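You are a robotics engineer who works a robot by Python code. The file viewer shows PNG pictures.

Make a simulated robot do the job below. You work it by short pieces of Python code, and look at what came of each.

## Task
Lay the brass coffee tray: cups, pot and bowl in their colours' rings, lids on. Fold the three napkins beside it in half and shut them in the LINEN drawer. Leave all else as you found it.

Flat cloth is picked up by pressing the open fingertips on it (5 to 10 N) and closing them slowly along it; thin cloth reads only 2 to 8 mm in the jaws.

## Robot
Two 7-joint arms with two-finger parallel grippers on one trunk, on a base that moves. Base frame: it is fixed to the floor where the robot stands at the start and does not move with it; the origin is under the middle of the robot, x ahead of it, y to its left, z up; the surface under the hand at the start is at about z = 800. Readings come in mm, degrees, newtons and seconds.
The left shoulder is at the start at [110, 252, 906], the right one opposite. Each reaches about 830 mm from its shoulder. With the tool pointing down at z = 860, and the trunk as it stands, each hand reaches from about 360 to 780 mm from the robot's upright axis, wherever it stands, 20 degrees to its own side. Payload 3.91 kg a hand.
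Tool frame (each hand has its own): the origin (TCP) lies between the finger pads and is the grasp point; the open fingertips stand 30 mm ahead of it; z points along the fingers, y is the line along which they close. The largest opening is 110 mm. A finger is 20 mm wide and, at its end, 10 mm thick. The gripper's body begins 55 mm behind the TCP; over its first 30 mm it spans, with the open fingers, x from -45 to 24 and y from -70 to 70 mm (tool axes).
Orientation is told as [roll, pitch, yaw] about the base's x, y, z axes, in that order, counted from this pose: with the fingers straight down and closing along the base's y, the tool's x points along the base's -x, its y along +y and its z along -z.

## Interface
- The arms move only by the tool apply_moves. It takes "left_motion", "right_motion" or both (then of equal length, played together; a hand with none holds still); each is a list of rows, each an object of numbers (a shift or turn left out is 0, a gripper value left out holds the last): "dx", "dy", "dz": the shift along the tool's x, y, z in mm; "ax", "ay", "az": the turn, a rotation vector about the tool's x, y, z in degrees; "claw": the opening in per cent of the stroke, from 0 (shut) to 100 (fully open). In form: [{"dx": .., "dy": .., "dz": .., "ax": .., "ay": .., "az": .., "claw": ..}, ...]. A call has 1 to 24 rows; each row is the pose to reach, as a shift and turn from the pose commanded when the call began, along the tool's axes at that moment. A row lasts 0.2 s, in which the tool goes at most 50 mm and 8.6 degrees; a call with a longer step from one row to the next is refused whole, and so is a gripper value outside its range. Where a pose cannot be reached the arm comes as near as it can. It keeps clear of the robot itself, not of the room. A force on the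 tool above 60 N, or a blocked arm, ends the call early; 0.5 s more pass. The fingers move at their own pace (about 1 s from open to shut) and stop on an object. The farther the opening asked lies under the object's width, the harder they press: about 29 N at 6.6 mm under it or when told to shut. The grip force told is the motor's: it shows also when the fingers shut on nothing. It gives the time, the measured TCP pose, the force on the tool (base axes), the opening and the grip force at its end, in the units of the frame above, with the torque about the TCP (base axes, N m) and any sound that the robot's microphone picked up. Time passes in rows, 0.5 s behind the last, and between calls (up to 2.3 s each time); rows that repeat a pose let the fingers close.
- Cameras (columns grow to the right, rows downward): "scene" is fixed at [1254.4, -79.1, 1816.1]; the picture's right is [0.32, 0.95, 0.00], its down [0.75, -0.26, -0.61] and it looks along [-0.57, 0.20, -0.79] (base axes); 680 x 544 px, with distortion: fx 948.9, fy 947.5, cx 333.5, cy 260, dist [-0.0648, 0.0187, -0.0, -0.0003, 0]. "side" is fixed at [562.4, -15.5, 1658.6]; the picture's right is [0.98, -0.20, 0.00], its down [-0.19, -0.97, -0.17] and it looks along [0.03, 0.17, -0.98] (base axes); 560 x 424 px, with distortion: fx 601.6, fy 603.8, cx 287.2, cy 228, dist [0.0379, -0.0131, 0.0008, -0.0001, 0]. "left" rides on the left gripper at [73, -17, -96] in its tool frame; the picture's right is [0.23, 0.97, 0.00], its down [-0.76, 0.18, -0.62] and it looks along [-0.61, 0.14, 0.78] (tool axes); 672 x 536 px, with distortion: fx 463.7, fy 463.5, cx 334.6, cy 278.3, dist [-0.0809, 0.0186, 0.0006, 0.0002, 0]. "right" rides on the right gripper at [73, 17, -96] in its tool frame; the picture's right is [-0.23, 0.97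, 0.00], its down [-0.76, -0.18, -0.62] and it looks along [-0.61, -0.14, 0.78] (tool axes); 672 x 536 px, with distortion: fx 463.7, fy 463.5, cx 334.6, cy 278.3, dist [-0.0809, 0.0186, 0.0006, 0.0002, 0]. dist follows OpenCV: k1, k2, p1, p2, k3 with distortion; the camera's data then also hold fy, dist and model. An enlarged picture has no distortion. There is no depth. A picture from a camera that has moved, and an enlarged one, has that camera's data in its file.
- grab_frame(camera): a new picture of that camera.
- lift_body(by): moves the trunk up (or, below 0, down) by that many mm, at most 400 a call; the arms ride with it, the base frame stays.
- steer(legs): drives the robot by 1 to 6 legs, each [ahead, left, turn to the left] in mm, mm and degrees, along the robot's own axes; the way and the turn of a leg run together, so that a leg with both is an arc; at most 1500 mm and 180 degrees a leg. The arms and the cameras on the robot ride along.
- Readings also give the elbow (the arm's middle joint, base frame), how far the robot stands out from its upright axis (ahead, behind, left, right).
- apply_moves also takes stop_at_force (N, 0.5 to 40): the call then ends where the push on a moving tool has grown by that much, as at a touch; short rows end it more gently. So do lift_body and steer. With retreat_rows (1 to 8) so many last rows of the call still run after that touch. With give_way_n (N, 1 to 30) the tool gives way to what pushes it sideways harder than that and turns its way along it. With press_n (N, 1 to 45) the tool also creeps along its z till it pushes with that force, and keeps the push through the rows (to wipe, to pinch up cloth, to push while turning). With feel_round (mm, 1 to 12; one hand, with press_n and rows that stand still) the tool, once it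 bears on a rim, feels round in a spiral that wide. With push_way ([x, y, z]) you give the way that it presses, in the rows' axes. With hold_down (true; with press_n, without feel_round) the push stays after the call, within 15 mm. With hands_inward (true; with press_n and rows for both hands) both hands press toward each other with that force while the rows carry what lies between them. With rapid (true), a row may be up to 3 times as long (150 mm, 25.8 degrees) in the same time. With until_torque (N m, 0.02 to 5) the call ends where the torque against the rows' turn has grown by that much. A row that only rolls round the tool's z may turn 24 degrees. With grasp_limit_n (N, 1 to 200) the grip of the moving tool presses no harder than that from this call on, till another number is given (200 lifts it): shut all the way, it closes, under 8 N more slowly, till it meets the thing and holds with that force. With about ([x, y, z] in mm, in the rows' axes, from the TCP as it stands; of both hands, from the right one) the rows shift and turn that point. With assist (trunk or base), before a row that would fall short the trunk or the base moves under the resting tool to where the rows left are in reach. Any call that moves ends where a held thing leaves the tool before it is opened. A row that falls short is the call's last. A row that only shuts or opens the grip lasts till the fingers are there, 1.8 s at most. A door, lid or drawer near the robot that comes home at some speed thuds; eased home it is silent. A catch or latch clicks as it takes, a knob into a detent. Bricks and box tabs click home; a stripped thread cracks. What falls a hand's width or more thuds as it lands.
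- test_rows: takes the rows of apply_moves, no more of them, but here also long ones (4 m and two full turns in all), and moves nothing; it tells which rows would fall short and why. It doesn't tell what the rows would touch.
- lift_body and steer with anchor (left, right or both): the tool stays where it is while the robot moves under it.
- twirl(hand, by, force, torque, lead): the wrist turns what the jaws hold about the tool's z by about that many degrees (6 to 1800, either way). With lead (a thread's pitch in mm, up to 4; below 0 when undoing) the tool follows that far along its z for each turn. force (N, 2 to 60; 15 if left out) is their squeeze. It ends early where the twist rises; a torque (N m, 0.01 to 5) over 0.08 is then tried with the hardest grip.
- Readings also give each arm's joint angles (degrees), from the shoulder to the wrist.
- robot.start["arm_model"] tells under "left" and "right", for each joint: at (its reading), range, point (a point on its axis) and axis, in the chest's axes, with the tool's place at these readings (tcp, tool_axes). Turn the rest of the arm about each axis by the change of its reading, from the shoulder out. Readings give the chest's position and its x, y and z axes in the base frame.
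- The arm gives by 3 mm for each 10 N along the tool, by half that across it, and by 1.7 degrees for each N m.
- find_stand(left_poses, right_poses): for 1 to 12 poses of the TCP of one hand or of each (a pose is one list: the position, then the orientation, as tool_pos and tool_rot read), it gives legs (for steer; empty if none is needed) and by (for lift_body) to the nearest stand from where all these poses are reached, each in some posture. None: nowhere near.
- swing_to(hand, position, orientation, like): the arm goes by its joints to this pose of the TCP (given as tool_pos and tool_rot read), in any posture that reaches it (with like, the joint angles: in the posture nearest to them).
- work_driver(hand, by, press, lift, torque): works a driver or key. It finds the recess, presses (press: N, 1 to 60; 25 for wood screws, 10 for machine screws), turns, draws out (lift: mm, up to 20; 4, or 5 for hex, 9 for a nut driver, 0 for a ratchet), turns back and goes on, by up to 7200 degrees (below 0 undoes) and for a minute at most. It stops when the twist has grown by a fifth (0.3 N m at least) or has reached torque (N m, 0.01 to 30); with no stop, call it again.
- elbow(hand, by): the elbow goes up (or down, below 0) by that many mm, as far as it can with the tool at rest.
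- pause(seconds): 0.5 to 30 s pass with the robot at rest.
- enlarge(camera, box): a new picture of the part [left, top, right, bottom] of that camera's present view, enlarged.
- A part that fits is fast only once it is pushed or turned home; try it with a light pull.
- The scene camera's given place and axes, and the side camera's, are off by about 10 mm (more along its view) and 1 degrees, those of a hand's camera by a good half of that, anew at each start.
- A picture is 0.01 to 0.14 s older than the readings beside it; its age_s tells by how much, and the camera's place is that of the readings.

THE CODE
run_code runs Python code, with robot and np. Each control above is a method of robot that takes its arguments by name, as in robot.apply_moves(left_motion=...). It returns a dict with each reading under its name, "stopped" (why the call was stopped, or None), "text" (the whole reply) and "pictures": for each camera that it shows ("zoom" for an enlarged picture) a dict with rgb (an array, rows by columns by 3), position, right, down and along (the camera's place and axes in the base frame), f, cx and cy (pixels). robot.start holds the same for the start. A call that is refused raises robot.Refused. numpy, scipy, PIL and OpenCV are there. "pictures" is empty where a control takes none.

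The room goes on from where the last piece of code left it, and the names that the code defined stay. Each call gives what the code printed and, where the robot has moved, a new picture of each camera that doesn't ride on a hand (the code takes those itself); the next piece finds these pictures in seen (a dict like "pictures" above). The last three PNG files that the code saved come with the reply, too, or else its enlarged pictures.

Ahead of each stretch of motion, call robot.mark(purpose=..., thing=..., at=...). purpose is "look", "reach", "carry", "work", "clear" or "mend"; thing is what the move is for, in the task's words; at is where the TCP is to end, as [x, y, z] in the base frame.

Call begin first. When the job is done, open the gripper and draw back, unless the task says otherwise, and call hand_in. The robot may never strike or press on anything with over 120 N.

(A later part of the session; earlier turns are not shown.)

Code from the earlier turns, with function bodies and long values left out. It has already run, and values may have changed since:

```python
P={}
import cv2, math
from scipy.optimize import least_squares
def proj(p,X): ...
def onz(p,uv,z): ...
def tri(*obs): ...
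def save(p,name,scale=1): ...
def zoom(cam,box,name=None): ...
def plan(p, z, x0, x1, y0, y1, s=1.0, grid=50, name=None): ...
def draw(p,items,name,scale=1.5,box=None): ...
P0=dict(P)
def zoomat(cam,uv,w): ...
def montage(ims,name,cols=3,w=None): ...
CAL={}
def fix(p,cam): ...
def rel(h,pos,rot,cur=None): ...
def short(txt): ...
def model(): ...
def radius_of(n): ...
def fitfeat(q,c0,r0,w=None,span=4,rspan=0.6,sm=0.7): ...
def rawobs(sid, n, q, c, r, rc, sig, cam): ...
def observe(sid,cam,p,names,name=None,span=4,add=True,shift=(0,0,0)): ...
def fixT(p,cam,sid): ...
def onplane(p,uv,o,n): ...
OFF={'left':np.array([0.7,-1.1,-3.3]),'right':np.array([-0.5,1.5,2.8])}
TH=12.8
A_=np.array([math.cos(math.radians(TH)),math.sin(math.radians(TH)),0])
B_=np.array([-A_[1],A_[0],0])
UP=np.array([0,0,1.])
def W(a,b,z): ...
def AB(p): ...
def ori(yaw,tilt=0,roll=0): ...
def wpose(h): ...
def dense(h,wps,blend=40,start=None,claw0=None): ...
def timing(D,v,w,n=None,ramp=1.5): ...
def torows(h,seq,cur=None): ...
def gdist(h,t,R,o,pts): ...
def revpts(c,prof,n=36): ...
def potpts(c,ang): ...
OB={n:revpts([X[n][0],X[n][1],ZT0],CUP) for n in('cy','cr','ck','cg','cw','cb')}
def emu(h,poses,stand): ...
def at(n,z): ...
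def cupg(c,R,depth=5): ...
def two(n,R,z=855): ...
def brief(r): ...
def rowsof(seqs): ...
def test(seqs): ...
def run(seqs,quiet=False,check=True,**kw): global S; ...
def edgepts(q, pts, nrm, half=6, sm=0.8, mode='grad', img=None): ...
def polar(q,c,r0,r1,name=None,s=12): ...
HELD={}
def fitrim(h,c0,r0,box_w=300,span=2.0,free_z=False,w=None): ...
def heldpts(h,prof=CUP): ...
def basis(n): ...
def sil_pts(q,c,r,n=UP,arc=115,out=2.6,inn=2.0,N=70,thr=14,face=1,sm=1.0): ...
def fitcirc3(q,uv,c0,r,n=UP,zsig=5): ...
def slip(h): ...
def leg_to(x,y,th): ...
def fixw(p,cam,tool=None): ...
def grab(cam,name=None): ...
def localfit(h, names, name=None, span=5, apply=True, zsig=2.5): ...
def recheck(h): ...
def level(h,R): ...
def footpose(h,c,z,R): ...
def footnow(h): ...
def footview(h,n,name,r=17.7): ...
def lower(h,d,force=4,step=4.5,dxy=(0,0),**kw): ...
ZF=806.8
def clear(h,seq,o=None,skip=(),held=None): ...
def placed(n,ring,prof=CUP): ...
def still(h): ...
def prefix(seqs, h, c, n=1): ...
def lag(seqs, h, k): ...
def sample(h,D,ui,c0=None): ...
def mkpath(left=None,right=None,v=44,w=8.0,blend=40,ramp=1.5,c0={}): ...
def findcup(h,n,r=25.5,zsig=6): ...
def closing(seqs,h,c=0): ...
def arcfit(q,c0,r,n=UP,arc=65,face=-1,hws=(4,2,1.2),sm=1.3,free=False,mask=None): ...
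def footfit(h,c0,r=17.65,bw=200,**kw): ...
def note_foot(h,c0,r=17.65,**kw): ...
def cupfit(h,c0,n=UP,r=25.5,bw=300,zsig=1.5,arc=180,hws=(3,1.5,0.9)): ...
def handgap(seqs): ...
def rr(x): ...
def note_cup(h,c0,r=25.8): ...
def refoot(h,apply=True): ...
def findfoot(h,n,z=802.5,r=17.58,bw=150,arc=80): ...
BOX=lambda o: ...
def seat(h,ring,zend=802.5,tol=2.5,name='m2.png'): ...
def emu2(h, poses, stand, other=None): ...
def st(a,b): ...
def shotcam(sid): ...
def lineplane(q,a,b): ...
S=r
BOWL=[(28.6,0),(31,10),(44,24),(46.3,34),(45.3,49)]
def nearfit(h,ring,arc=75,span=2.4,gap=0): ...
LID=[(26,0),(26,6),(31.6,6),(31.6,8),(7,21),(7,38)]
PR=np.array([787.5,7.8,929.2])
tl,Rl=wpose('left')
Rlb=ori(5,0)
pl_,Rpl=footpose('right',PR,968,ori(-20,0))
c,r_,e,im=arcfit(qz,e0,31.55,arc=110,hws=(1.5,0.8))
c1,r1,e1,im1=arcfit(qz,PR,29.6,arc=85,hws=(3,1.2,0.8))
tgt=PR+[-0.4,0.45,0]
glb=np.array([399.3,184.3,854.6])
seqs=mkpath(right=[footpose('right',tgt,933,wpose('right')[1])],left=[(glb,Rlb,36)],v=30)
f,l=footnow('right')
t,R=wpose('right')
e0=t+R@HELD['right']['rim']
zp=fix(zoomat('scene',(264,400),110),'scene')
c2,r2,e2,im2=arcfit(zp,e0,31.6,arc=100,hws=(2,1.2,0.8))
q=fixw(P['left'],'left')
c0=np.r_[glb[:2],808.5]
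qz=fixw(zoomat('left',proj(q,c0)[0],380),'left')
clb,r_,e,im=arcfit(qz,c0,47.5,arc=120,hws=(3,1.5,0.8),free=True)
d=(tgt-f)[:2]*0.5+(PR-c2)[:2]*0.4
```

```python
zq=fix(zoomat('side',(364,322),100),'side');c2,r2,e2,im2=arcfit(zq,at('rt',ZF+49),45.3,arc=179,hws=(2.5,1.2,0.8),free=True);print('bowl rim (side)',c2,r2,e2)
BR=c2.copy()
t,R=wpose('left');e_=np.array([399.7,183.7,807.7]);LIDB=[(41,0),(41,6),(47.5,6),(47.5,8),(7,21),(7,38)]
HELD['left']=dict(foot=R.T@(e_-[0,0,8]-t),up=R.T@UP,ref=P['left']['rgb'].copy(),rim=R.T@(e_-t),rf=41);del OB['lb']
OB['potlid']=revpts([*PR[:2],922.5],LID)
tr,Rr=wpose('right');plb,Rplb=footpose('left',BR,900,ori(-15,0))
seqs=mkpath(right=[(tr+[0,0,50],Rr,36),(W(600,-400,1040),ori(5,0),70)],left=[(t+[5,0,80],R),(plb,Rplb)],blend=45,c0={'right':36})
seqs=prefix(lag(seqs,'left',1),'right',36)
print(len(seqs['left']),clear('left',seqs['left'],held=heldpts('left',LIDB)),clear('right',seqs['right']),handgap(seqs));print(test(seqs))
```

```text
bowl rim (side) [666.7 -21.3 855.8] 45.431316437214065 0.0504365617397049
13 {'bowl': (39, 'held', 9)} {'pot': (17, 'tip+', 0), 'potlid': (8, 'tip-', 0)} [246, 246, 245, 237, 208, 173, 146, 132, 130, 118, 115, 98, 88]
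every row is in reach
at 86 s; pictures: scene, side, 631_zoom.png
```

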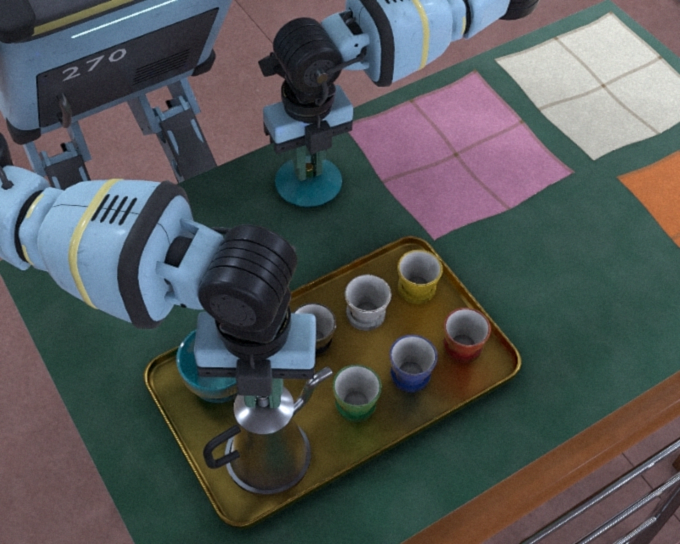

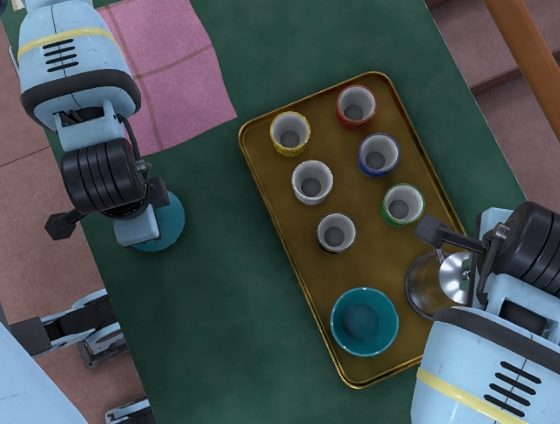

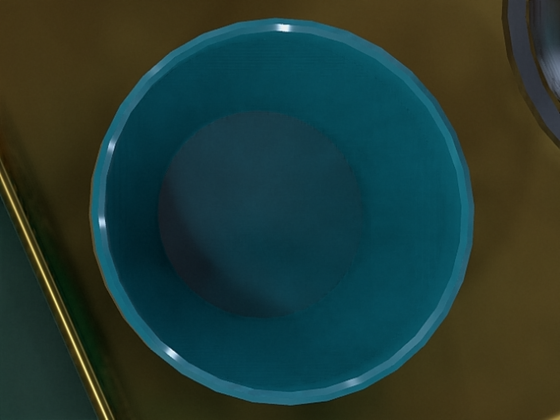

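```python
robot.mark(purpose='carry',thing='lid of the bowl (left hand); right hand lets go of the lid of the pot',at=(BR+[0,0,48]).tolist())
r=run(seqs);grab('left')
t,R=wpose('left');e0=t+R@HELD['left']['rim']
q=fixw(P['left'],'left');qz=fixw(zoomat('left',(340,140),400),'left')
c,r_,e,im=arcfit(qz,e0,47.4,arc=110,hws=(1.5,0.8));print('lid in hand',c-e0,e)
c1,r1,e1,im1=arcfit(qz,BR,45.2,arc=60,hws=(2.0,1.0,0.7));print('bowl rim',c1-BR,e1)
zp=fix(zoomat('scene',(213,345),120),'scene')
c2,r2,e2,im2=arcfit(zp,e0,47.55,arc=100,hws=(3,1.2,0.8));print('scene lid',c2-e0,e2)
montage([im1,im2],'m1.png',2)
```

```text
t=89.4 stop=None
 left: w=[666.4, -21.2, 954.8] rot=[-0.3, 0.0, -15.0] F=[0.1, -0.3, -1.1] T=[0.05, -0.02, 0.0] op=14.6 gf=15.2 q=[125, -8, -86, 62, 93, -95, 42]
 right: w=[672.7, -256.4, 1041.0] rot=[-0.1, 0.3, 4.9] F=[-0.3, 0.1, 0.2] T=[-0.01, -0.04, -0.01] op=68.4 gf=0.1 q=[138, 60, -90, 104, -77, 104, -126]
 left joints allow a turn about the tool's z of: [210.0, -130.0]
 right joints allow a turn about the tool's z of: [300.0, -40.0]
lid in hand [-0.2 -0.2  0. ] 0.09350715331035886
bowl rim [-1.1  0.1  0. ] 0.09761534215574841
scene lid [0.8 0.2 0. ] 0.1482529363997216
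at 89 s; pictures: scene, side, m1.png
```

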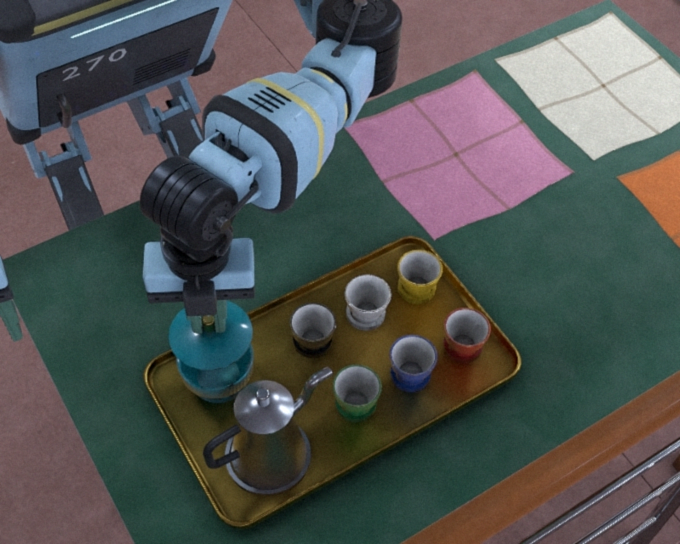

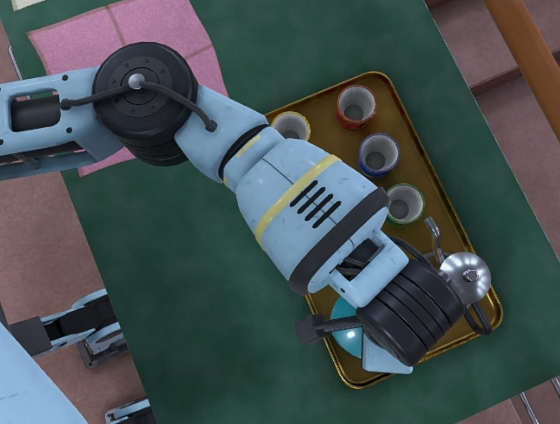

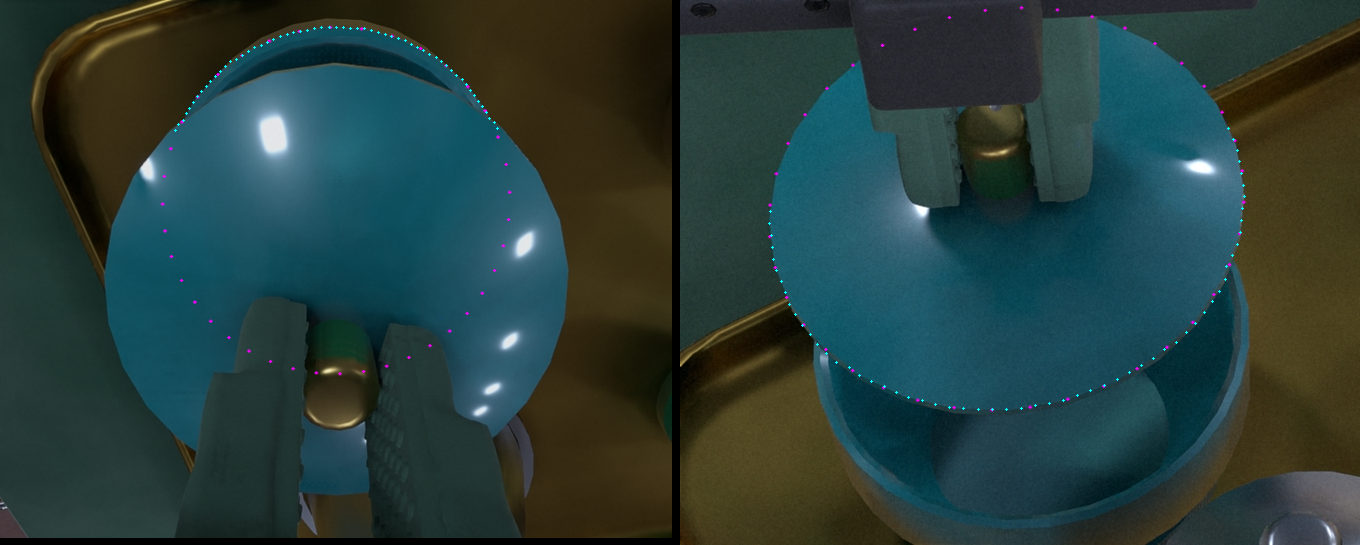

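```python
tgt=BR+[-0.85,0,0]
seqs=mkpath(left=[footpose('left',tgt,859.5,wpose('left')[1])],v=30);r=run(seqs,quiet=True)
f,l=footnow('left');t,R=wpose('left');e0=t+R@HELD['left']['rim']
zp=fix(zoomat('scene',(213,355),120),'scene');c2,r2,e2,im2=arcfit(zp,e0,47.55,arc=100,hws=(2,1.2,0.8));print('scene lid-bowl',c2-BR,'model',f-tgt,l)
d=(tgt-f)[:2]*0.5+(BR-c2)[:2]*0.4;print(d)
if np.linalg.norm(d)<1.5:
    r=lower('left',f[2]-845,dxy=d,step=3.6);print(footnow('left'))
zp=fix(zoomat('scene',(230,390),170),'scene');save(zp,'m1.png',1.4)
```

```text
scene lid-bowl [ 0.3  0.4 11.4] model [-0.6  0.6  3.4] 0.09999999999291025
[ 0.2 -0.5]
t=91.9 stop=stopped in row 4 (left hand): the force on the tool changed by as much as was asked; the commanded pose now lies on the row's line, as far along as the tool got
 left: w=[666.0, -21.5, 903.1] rot=[-0.3, -0.1, -15.0] F=[0.5, -0.3, 0.7] T=[0.03, 0.06, -0.01] op=14.6 gf=14.6 q=[121, -8, -89, 63, 90, -90, 42]
 right: w=[672.8, -256.6, 1040.9] rot=[-0.1, 0.3, 4.9] F=[-0.4, -0.2, 0.1] T=[0.01, -0.04, -0.01] op=68.4 gf=0.0 q=[138, 60, -90, 104, -77, 103, -126]
 left joints allow a turn about the tool's z of: [210.0, -130.0]
(array([666.3, -21.7, 848.6]), 0.0)
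at 92 s; pictures: scene, side, m1.png
```

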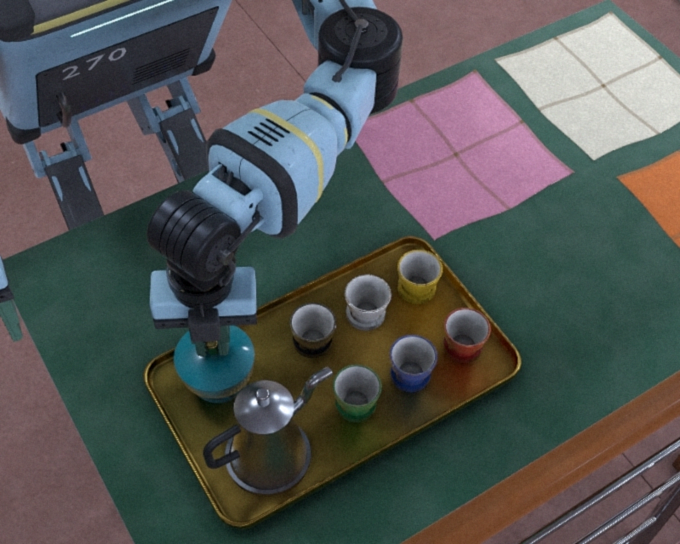

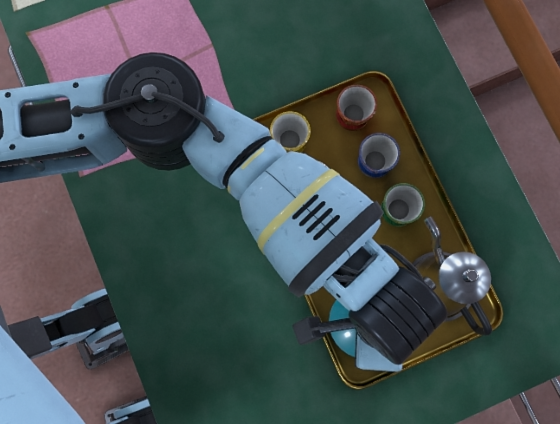

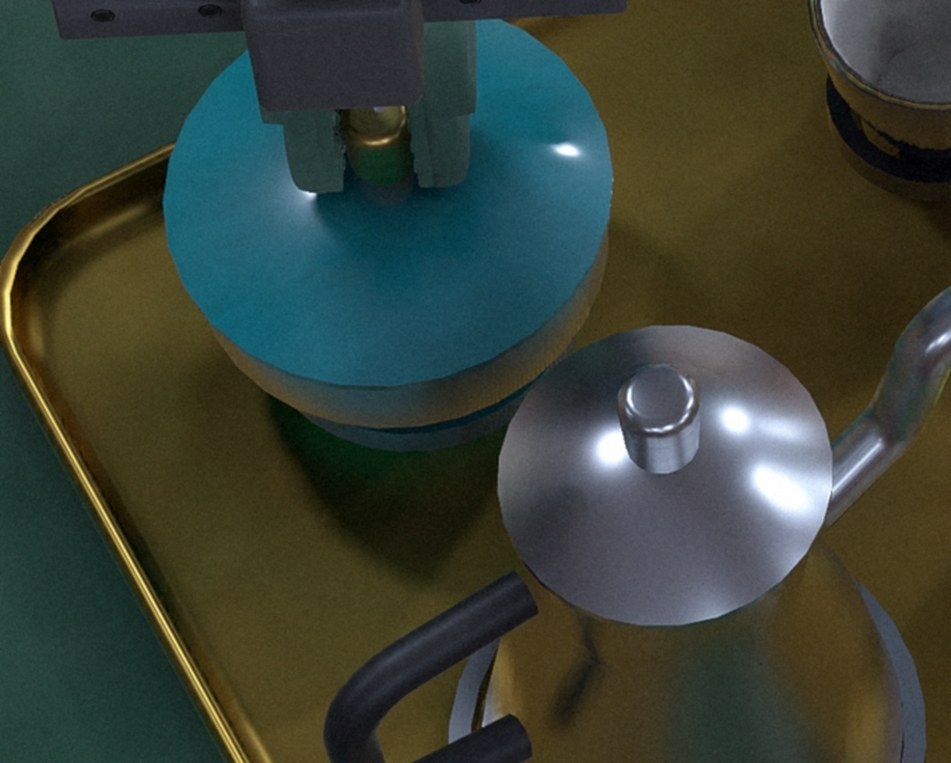

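```python
OB['bowllid']=revpts([*BR[:2],848.6],LIDB)
tl,Rl=wpose('left')
for a,b,z,yaw,tilt in[(120,440,880,25,25),(160,420,880,25,25),(140,460,900,13,25),(180,450,900,20,20),(100,480,900,13,25)]:
    Rk=ori(yaw,tilt)
    seqs=mkpath(left=[(tl+[0,0,60],Rl,36),(W(400,330,970),ori(5,10),110),(W(a,b,z),Rk,110)],blend=120,c0={'left':36},v=48)
    print((a,b,z,yaw,tilt),len(seqs['left']),test(seqs)[:200])
```

```text
(120, 440, 880, 25, 25) 21 left hand would fall short: row 12, 13, 14, 15, 16, 17, 18, 19, 20, 21 (row 12: joint 4 at its end (1 is at the shoulder); short by 47.0 mm and 2.0 degrees; another posture of the arm reaches the last
(160, 420, 880, 25, 25) 20 left hand would fall short: row 11, 12, 13, 14, 15, 16, 17, 18, 19, 20 (row 11: joint 4 at its end (1 is at the shoulder); short by 6.0 mm and 0.0 degrees; the last pose is in reach with the trunk mov
(140, 460, 900, 13, 25) 20 left hand would fall short: row 11, 12, 13, 14, 15, 16, 17, 18, 19, 20 (row 11: joint 4 at its end (1 is at the shoulder); short by 24.0 mm and 1.0 degrees; another posture of the arm reaches the last
(180, 450, 900, 20, 20) 20 left hand would fall short: row 12, 13, 14, 15, 16, 17, 18, 19, 20 (row 12: joint 4 at its end (1 is at the shoulder); short by 46.0 mm and 2.0 degrees; another posture of the arm reaches the last pos
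(100, 480, 900, 13, 25) 21 left hand would fall short: row 11, 12, 13, 14, 15, 16, 17, 18, 19, 20, 21 (row 11: joint 4 at its end (1 is at the shoulder); short by 21.0 mm and 1.0 degrees; another posture of the arm reaches the
at 92 s; pictures: scene, side
```

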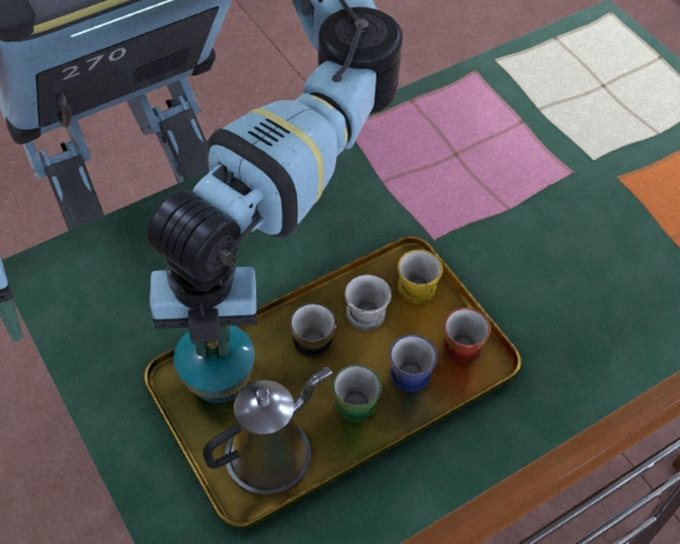

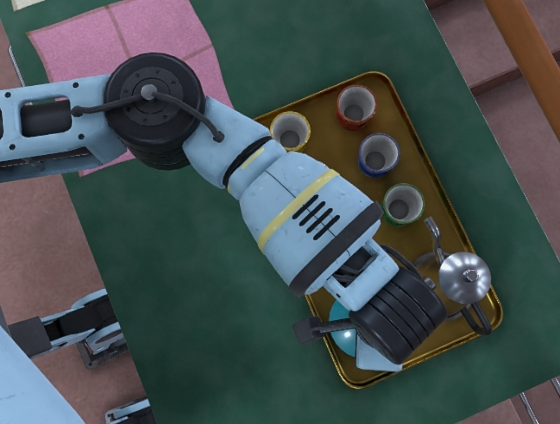

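```python
sc=fix(grab('scene'),'scene')
a=plan(sc,0,-1100,500,-500,1500,0.45,200);b=plan(fix(P0['scene'],'scene'),0,-1100,500,-500,1500,0.45,200)
montage([a,b],'m1.png',2,780)
def RB(x,y,z):
    rx,ry,rh=S['robot x, y, heading'];c,s=math.cos(math.radians(rh)),math.sin(math.radians(rh));return np.array([rx+c*x-s*y,ry+s*x+c*y,z])
tr,Rr=wpose('right')
seqs=mkpath(left=[(tl+[0,0,55],Rl,36),(RB(370,120,940),ori(TH,15),110)],right=[(RB(380,-170,950),ori(TH,15),110)],blend=50,c0={'left':36})
seqs=prefix(lag(seqs,'right',2),'left',36)
print(len(seqs['left']),clear('left',seqs['left']),clear('right',seqs['right']),handgap(seqs));print(test(seqs))
```

```text
12 {'bowl': (22, 'tip-', 0), 'bowllid': (7, 'tip+', 0)} {} [87, 87, 96, 121, 136, 146, 158, 171, 182, 173, 153, 146]
every row is in reach
at 92 s; pictures: scene, side, m1.png
```

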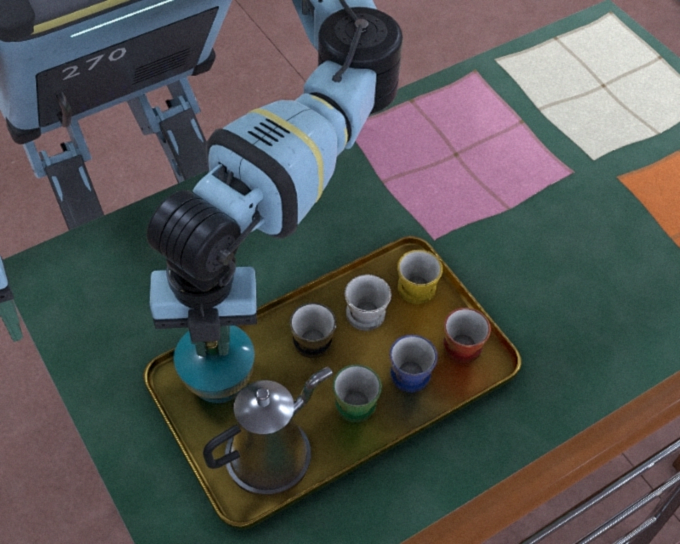

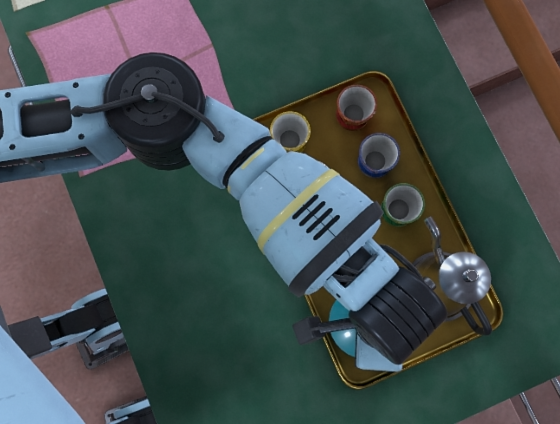

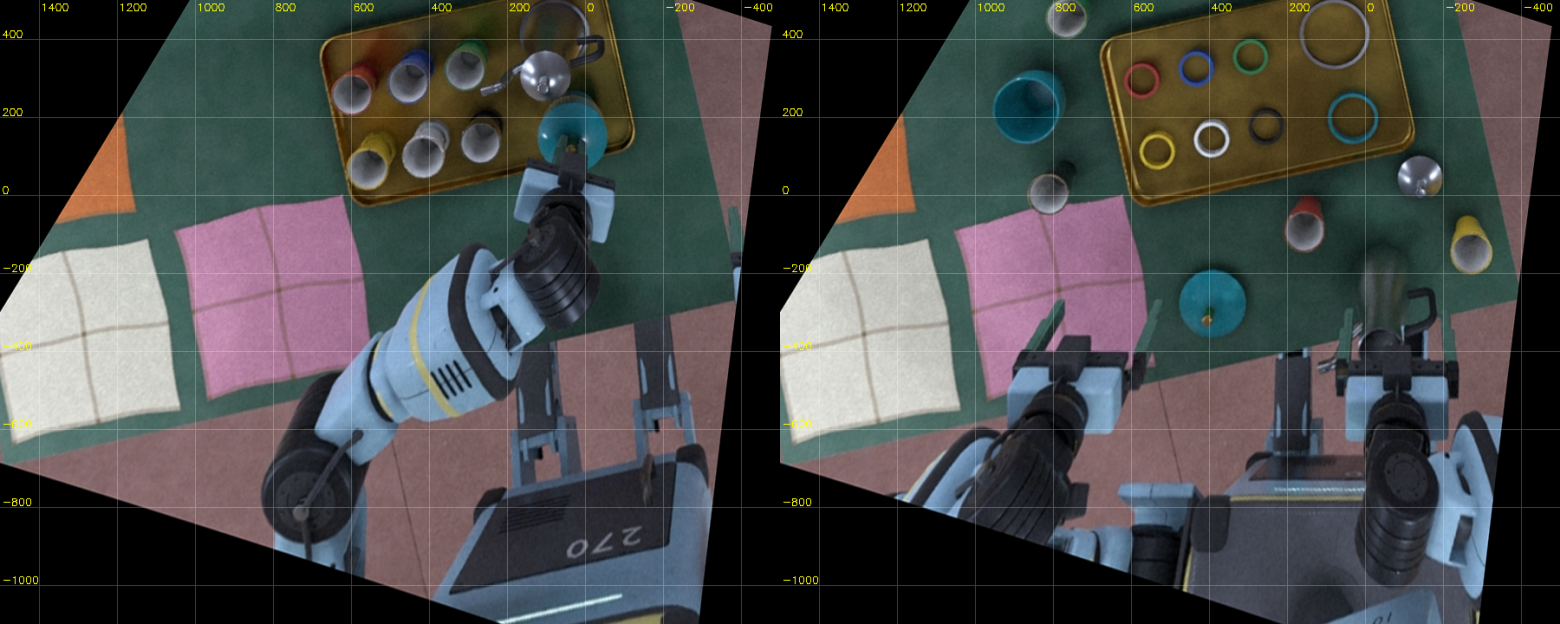

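```python
robot.mark(purpose='clear',thing='lid of the bowl',at=RB(370,120,940).tolist())
r=run(seqs,quiet=True)
robot.mark(purpose='reach',thing='LINEN drawer',at=W(200,440,940).tolist())
SD=st(-170,320);leg=leg_to(*SD);print(leg)
r=robot.steer(legs=[leg]);S=r;brief(r);print(r['robot x, y, heading'],AB(np.r_[r['robot x, y, heading'][:2],0]))
grab('left');grab('right')
save(P['left']['rgb'][::-1,::-1],'m1.png',1.5);save(P['right']['rgb'][::-1,::-1],'m2.png',1.5)
```

```text
[-284.36532747076325, 386.8147911770205, -0.09999999999999964]
t=99.1 stop=None
 left: w=[101.8, 473.5, 939.6] rot=[0.1, -15.1, 12.7] F=[0.8, -0.3, -0.1] T=[0.05, 0.09, 0.0] op=110.0 gf=0.1 q=[126, 37, -88, 139, 83, -93, 102]
 right: w=[176.1, 193.2, 949.7] rot=[-0.2, -14.9, 12.7] F=[-0.5, -0.1, -0.2] T=[0.01, -0.06, -0.01] op=107.6 gf=0.1 q=[132, 47, -93, 140, -96, 89, -87]
[-227.6, 271.1, 13.0] [-161.9  314.8    0. ]
at 99 s; pictures: scene, side, m1.png, m2.png
```

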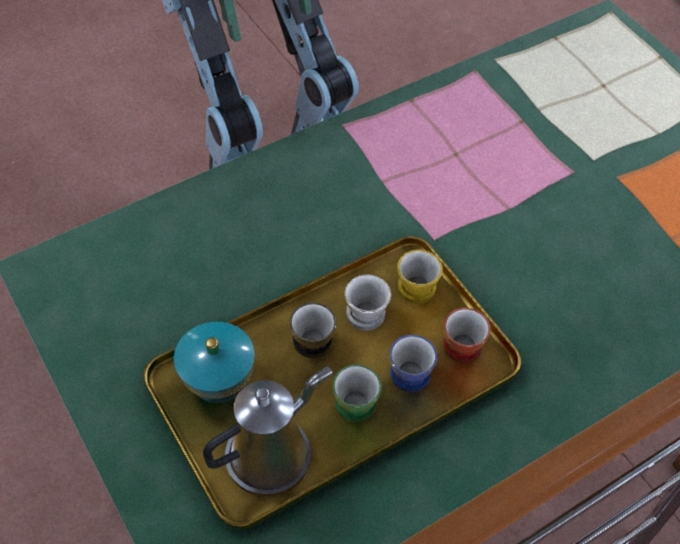

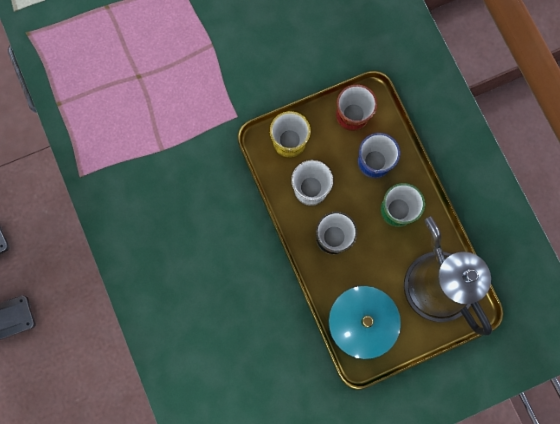

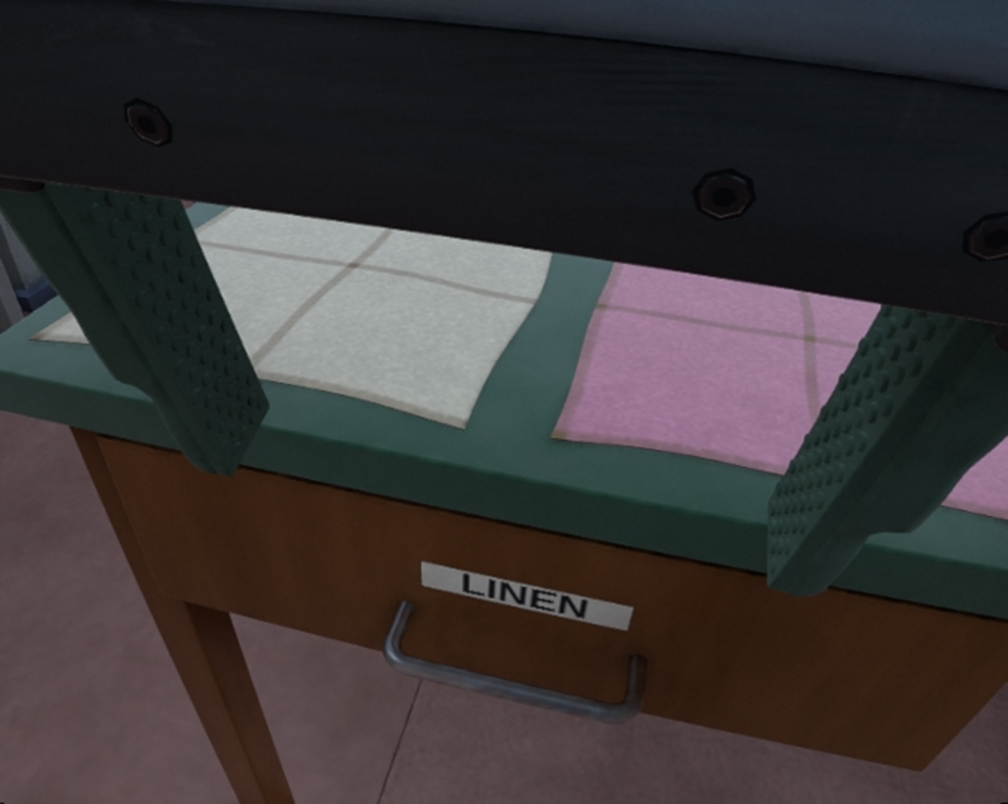

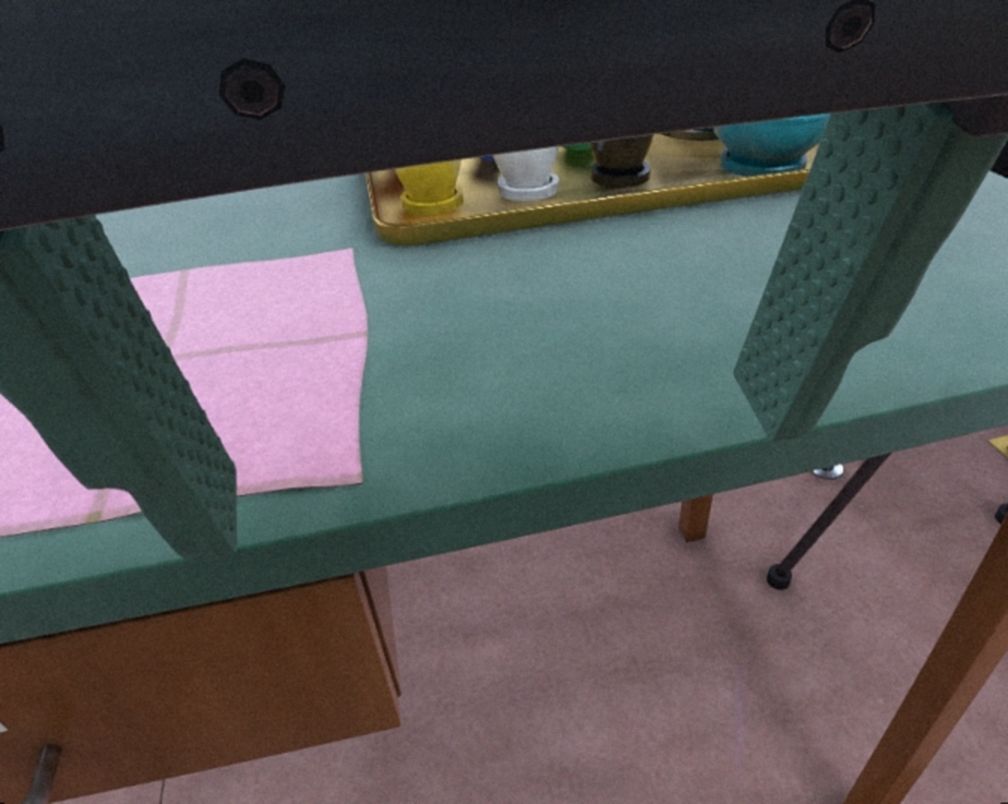

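```python
def fl(uv,s=1.5): return np.array([671,535])-(np.array(uv,float)+0.5)/s+0.5
za=fix(zoom('scene',[330,55,590,250]),'scene');zb=fix(zoom('scene',[470,0,680,170]),'scene');zc=fix(zoom('side',[0,0,250,190]),'side')
montage([za,zb,zc],'m1.png',2)
zl=zoom('left',[200,30,460,240]);save(zl['rgb'][::-1,::-1],'m2.png',1.5)
```

```text
at 99 s; pictures: m1.png, m2.png
```

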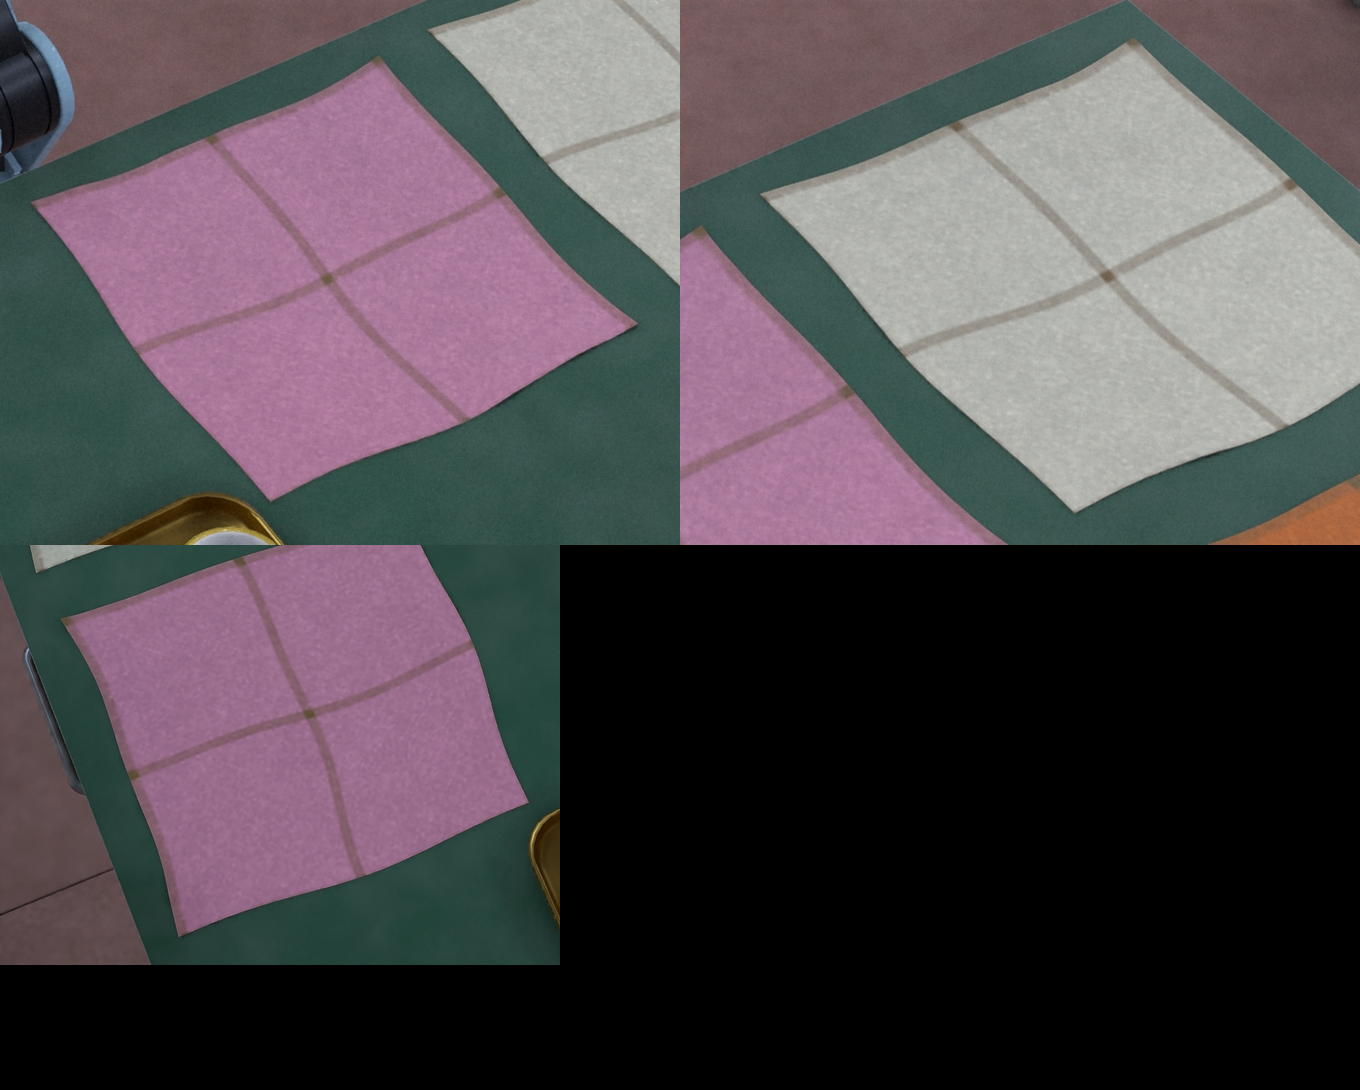

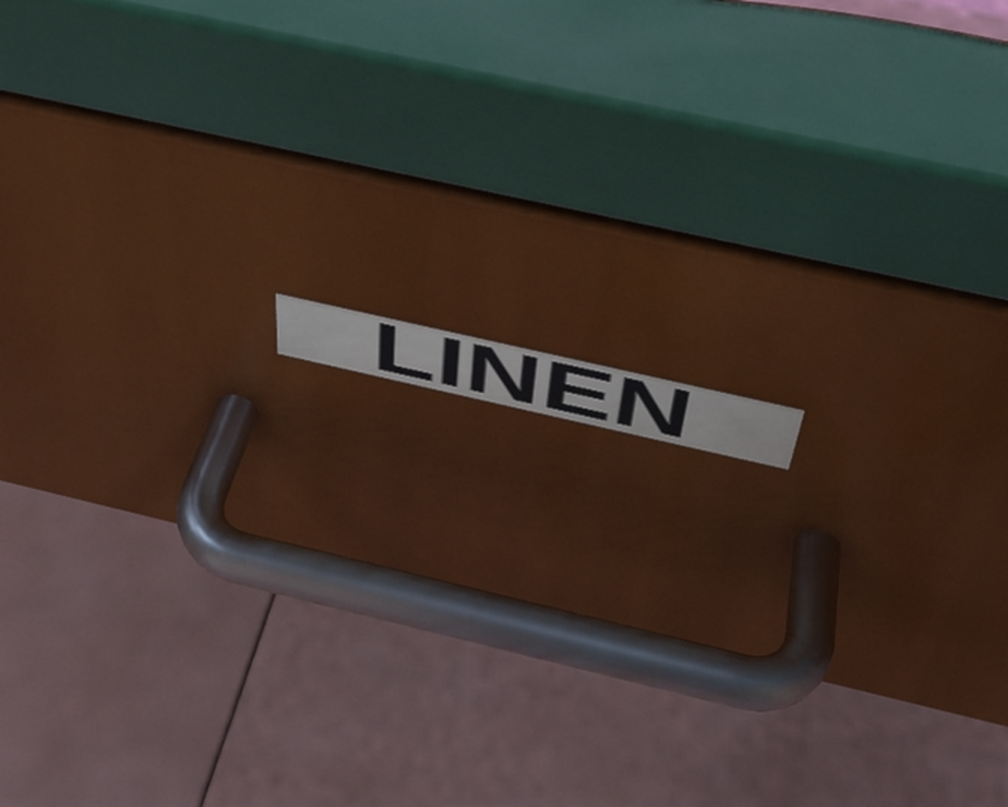

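```python
for nm,u1,u2 in[('pink NR',(31,203),(179,937-545)),('pink NL',(379,57),(61,620-545)),('pink FR',(271,501),(529,803-545)),('pink mid',(327,280),(309,714-545)),('white NR',(429,31),(36,573-545))]:
    x,e=tri((za,u1),(zc,u2));print(nm,AB(x),e)
ZN=803.5
NP={'pink':dict(zip(['NR','NL','FL','FR','mid','mR','mL','mN','mF'],onz(za,[(31,203),(379,57),(638,324),(271,501),(327,280),(137,351),(503,192),(212,138),(466,419)],ZN))),
'white':dict(zip(['NR','NL','FR','mid','mR','mL','mN','mF'],onz(zb,np.array([(761,195),(1134,39),(1075,513),(1107,276),(903,355),(1294,183),(955,124),(1285,428)])-[680,0],ZN)))}
for k,d in NP.items(): print(k,{n:np.round(AB(p)[:2]).tolist() for n,p in d.items()})
print('table corner',AB(onz(zb,(447,1),802.5)))
def reg(h,pairs,apply=True,sig=(6,6,2.5)):
    q=fixw(P[h],h)
    def f(d):
        qq=dict(q);qq['position']=q['position']+d
        return np.r_[(proj(qq,[p for p,_ in pairs])-np.array([u for _,u in pairs])).ravel()/0.7,d/np.array(sig)]
    s=least_squares(f,np.zeros(3),loss='soft_l1');print(h,'shift',s.x,'res',np.round(s.fun[:-3]*0.7,1).tolist())
    if apply: OFF[h]=OFF[h]+s.x;print(' OFF',OFF[h])
reg('left',[(NP['pink']['NL'],fl((552,438))),(NP['white']['NR'],fl((465,428))),(NP['white']['NL'],fl((29,340))),(NP['white']['mid'],fl((350,264))),(NP['pink']['mid'],fl((808,341)))])
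reg('right',[(NP['pink']['NR'],fl((362,484))),(NP['pink']['FR'],fl((353,249))),(NP['pink']['mR'],fl((367,334))),(NP['pink']['mN'],fl((94,521)))])
ql=fixw(P['left'],'left');qr=fixw(P['right'],'right');zlw=fixw(zl,'left',P['left']['tool'])
def flz(uv): return np.array([zl['rgb'].shape[1]-1,zl['rgb'].shape[0]-1])-(np.array(uv,float)+0.5)/1.5+0.5
x,e=tri((ql,fl((921,771))),(qr,fl((399,727))));print('front bottom right',AB(x),e)
x,e=tri((zlw,flz((817,540))),(qr,fl((51,751))));print('right post foot',AB(x),e);af=AB(x)[0]
def ona(q,uv,a): return AB(onplane(q,uv,W(a,0,0),A_))
print('front corners',ona(ql,[fl((98,433)),fl((168,596)),fl((921,771))],af),ona(qr,[fl((356,574)),fl((399,727))],af))
print('posts',ona(zlw,[flz((237,405)),flz((817,540))],af));zh_=AB(x)[2]
print('bar',AB(onz(zlw,[flz((300,572)),flz((500,622)),flz((720,678))],zh_)))
zs_=fix(zoom('side',[0,30,95,125]),'side');save(zs_,'m1.png')
print('bar side',AB(onz(zc,[(32,680-545),(65,765-545)],zh_)))
print('edge under',ona(ql,[fl((300,480)),fl((700,558))],337))
```

```text
pink NR [357.2 189.8 802.4] [0.2, 0.2]
pink NL [361.6 436.4 802.4] [0.3, 0.3]
pink FR [606.9 182.1 802.8] [0.7, 0.7]
pink mid [493.8 301.8 801.8] [0.1, 0.1]
white NR [357.  478.4 800.4] [0.3, 0.3]
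pink {'NR': [358.0, 189.0], 'NL': [362.0, 436.0], 'FL': [611.0, 429.0], 'FR': [607.0, 183.0], 'mid': [495.0, 300.0], 'mR': [484.0, 180.0], 'mL': [492.0, 429.0], 'mN': [368.0, 309.0], 'mF': [616.0, 305.0]}
white {'NR': [359.0, 476.0], 'NL': [363.0, 722.0], 'FR': [608.0, 469.0], 'mid': [495.0, 588.0], 'mR': [486.0, 466.0], 'mL': [492.0, 716.0], 'mN': [367.0, 596.0], 'mF': [618.0, 591.0]}
table corner [[336.4 741.3 802.5]]
left shift [ 7.1 -4.1  2.3] res [1.1, -0.6, 0.6, 0.0, -0.2, 0.8, -2.0, -1.1, -1.5, 1.9]
 OFF [ 4.9 -2.7  0.2]
right shift [ 7.7 -1.8  2.3] res [-0.3, -0.0, -0.1, 0.0, 0.0, -0.5, 0.4, 0.6]
 OFF [ 4.7 -1.2  6.1]
front bottom right [335.8 202.5 633. ] [0.2, 0.2]
right post foot [335.3 373.1 685.8] [1.3, 1.3]
front corners [[335.3 666.7 773.1]
 [335.3 663.  636.2]
 [335.3 203.2 634.3]] [[335.3 199.7 771.9]
 [335.3 202.5 633.5]]
posts [[335.3 501.2 688.9]
 [335.3 373.4 688.1]]
bar [[302.8 476.5 685.8]
 [302.4 434.5 685.8]
 [301.9 389.9 685.8]]
bar side [[299.3 475.6 685.8]
 [299.3 398.9 685.8]]
edge under [[337.  553.4 769.1]
 [337.  359.7 771.8]]
at 99 s; pictures: m1.png
```

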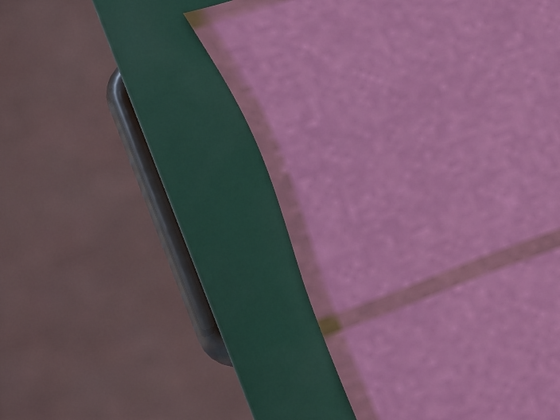

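```python
def Rhandle(pitch,side):
    z=math.sin(math.radians(pitch))*A_-math.cos(math.radians(pitch))*UP;x=side*B_;return np.c_[x,np.cross(z,x),z]
HB=W(301,437,687)
print(AB(np.r_[S['robot x, y, heading'][:2],0]+np.r_[OFF['left'][:2],0]))
for h in('left','right'):
  for side in(1,-1):
    for pitch in(35,45,60):
        R=Rhandle(pitch,side);g=HB-R[:,2]*16+B_*(25 if h=='left' else -25)
        poses=[g-R[:,2]*60]+[g-A_*d for d in(0,60,100,140,180,220,250)]
        txt=robot.test_rows(**{h+'_motion':[rel(h,p,R,wpose(h)) for p in poses]})['text']
        print(h,side,pitch,txt[:150])
```

```text
[-157.7  311.1    0. ]
left 1 35 every row is in reach
left 1 45 left hand would fall short: row 8 (row 8: the arm would meet the robot's body; short by 11.0 mm and 0.0 degrees; the last pose is in reach with the tr
left 1 60 left hand would fall short: row 8 (row 8: the arm would meet the robot's body; short by 20.0 mm and 0.0 degrees; the last pose is in reach with the tr
left -1 35 every row is in reach
left -1 45 left hand would fall short: row 8 (row 8: the arm would meet the robot's body; short by 19.0 mm and 0.0 degrees; the last pose is in reach with the tr
left -1 60 left hand would fall short: row 1, 2, 8 (row 1: joint 4 at its end (1 is at the shoulder); short by 182.0 mm and 82.0 degrees; the last pose is in rea
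right 1 35 right hand would fall short: row 1, 2, 3 (row 1: the arm would meet the other arm; short by 80.0 mm and 22.0 degrees; the last pose is in reach with t
right 1 45 right hand would fall short: row 7, 8 (row 7: the arm would meet the robot's body; short by 4.0 mm and 0.0 degrees; no clear posture reaches the last 
right 1 60 right hand would fall short: row 4, 5, 6, 7, 8 (row 4: the arm would meet the robot's body; short by 20.0 mm and 0.0 degrees; no clear posture reaches
right -1 35 right hand would fall short: row 1, 2, 3, 4 (row 1: the arm would meet the other arm; short by 112.0 mm and 31.0 degrees; another posture of the arm r
right -1 45 right hand would fall short: row 7, 8 (row 7: the arm would meet the robot's body; short by 4.0 mm and 0.0 degrees; the last pose is in reach with the
right -1 60 right hand would fall short: row 1, 4, 5, 6, 7, 8 (row 1: the arm would meet the robot's body; short by 28.0 mm and 8.0 degrees; no clear posture reac
at 99 s; pictures: scene, side
```

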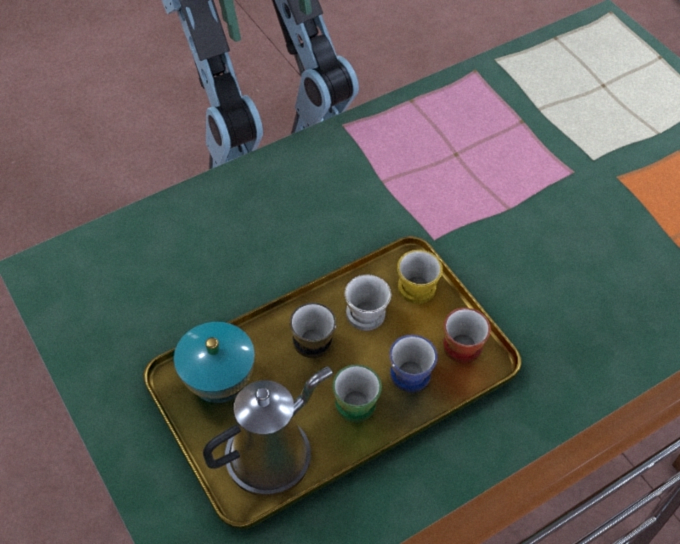

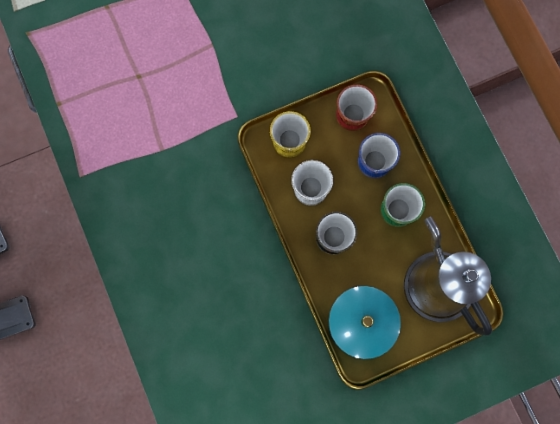

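```python
def boxpts(a0,a1,b0,b1,z0,z1,s=8):
    ax=[np.linspace(l,h,max(2,int((h-l)/s)+1)) for l,h in((a0,a1),(b0,b1),(z0,z1))]
    g=np.array(np.meshgrid(*ax,indexing='ij')).reshape(3,-1).T
    m=(np.abs(g-[a0,b0,z0]).min(1)<1e-6)|(np.abs(g-[a1,b1,z1]).min(1)<1e-6);g=g[m]
    return g[:,:1]*A_+g[:,1:2]*B_+g[:,2:]*UP
OB['edge']=boxpts(336,360,100,741,772,802.5,6);OB['front']=boxpts(335.5,353,202,664,634,772,6)
RH=Rhandle(38,1);gH=HB-RH[:,2]*17+B_*18
print(clear('left',[(gH,RH,29)]))
seqs=mkpath(left=[(gH-RH[:,2]*55,RH,29)]);print(len(seqs['left']),clear('left',seqs['left']))
robot.mark(purpose='reach',thing='handle of the LINEN drawer',at=gH.tolist())
r=run(seqs);grab('left')
bar=np.array([W(301,b,687) for b in range(385,495,10)])
draw(fixw(P['left'],'left'),[bar,(np.array([W(335.5,373,687),W(335.5,501,687)]),(0,255,255))],'m1.png',1.5)
```

```text
{'edge': (21, 'body', 0), 'front': (8, 'tip+', 0)}
14 {}
t=102.6 stop=None
 left: w=[149.5, 501.1, 743.7] rot=[38.0, 0.0, -77.1] F=[0.7, -0.7, -0.2] T=[0.09, 0.06, 0.06] op=28.1 gf=0.1 q=[114, 32, -127, 131, 20, -81, 30]
 right: w=[183.9, 191.1, 951.9] rot=[-0.2, -14.9, 12.7] F=[-0.5, -0.1, -0.1] T=[0.01, -0.06, -0.02] op=107.6 gf=0.0 q=[132, 47, -93, 140, -96, 89, -87]
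 left joints allow a turn about the tool's z of: [220.0, -250.0]
at 103 s; pictures: scene, side, m1.png
```

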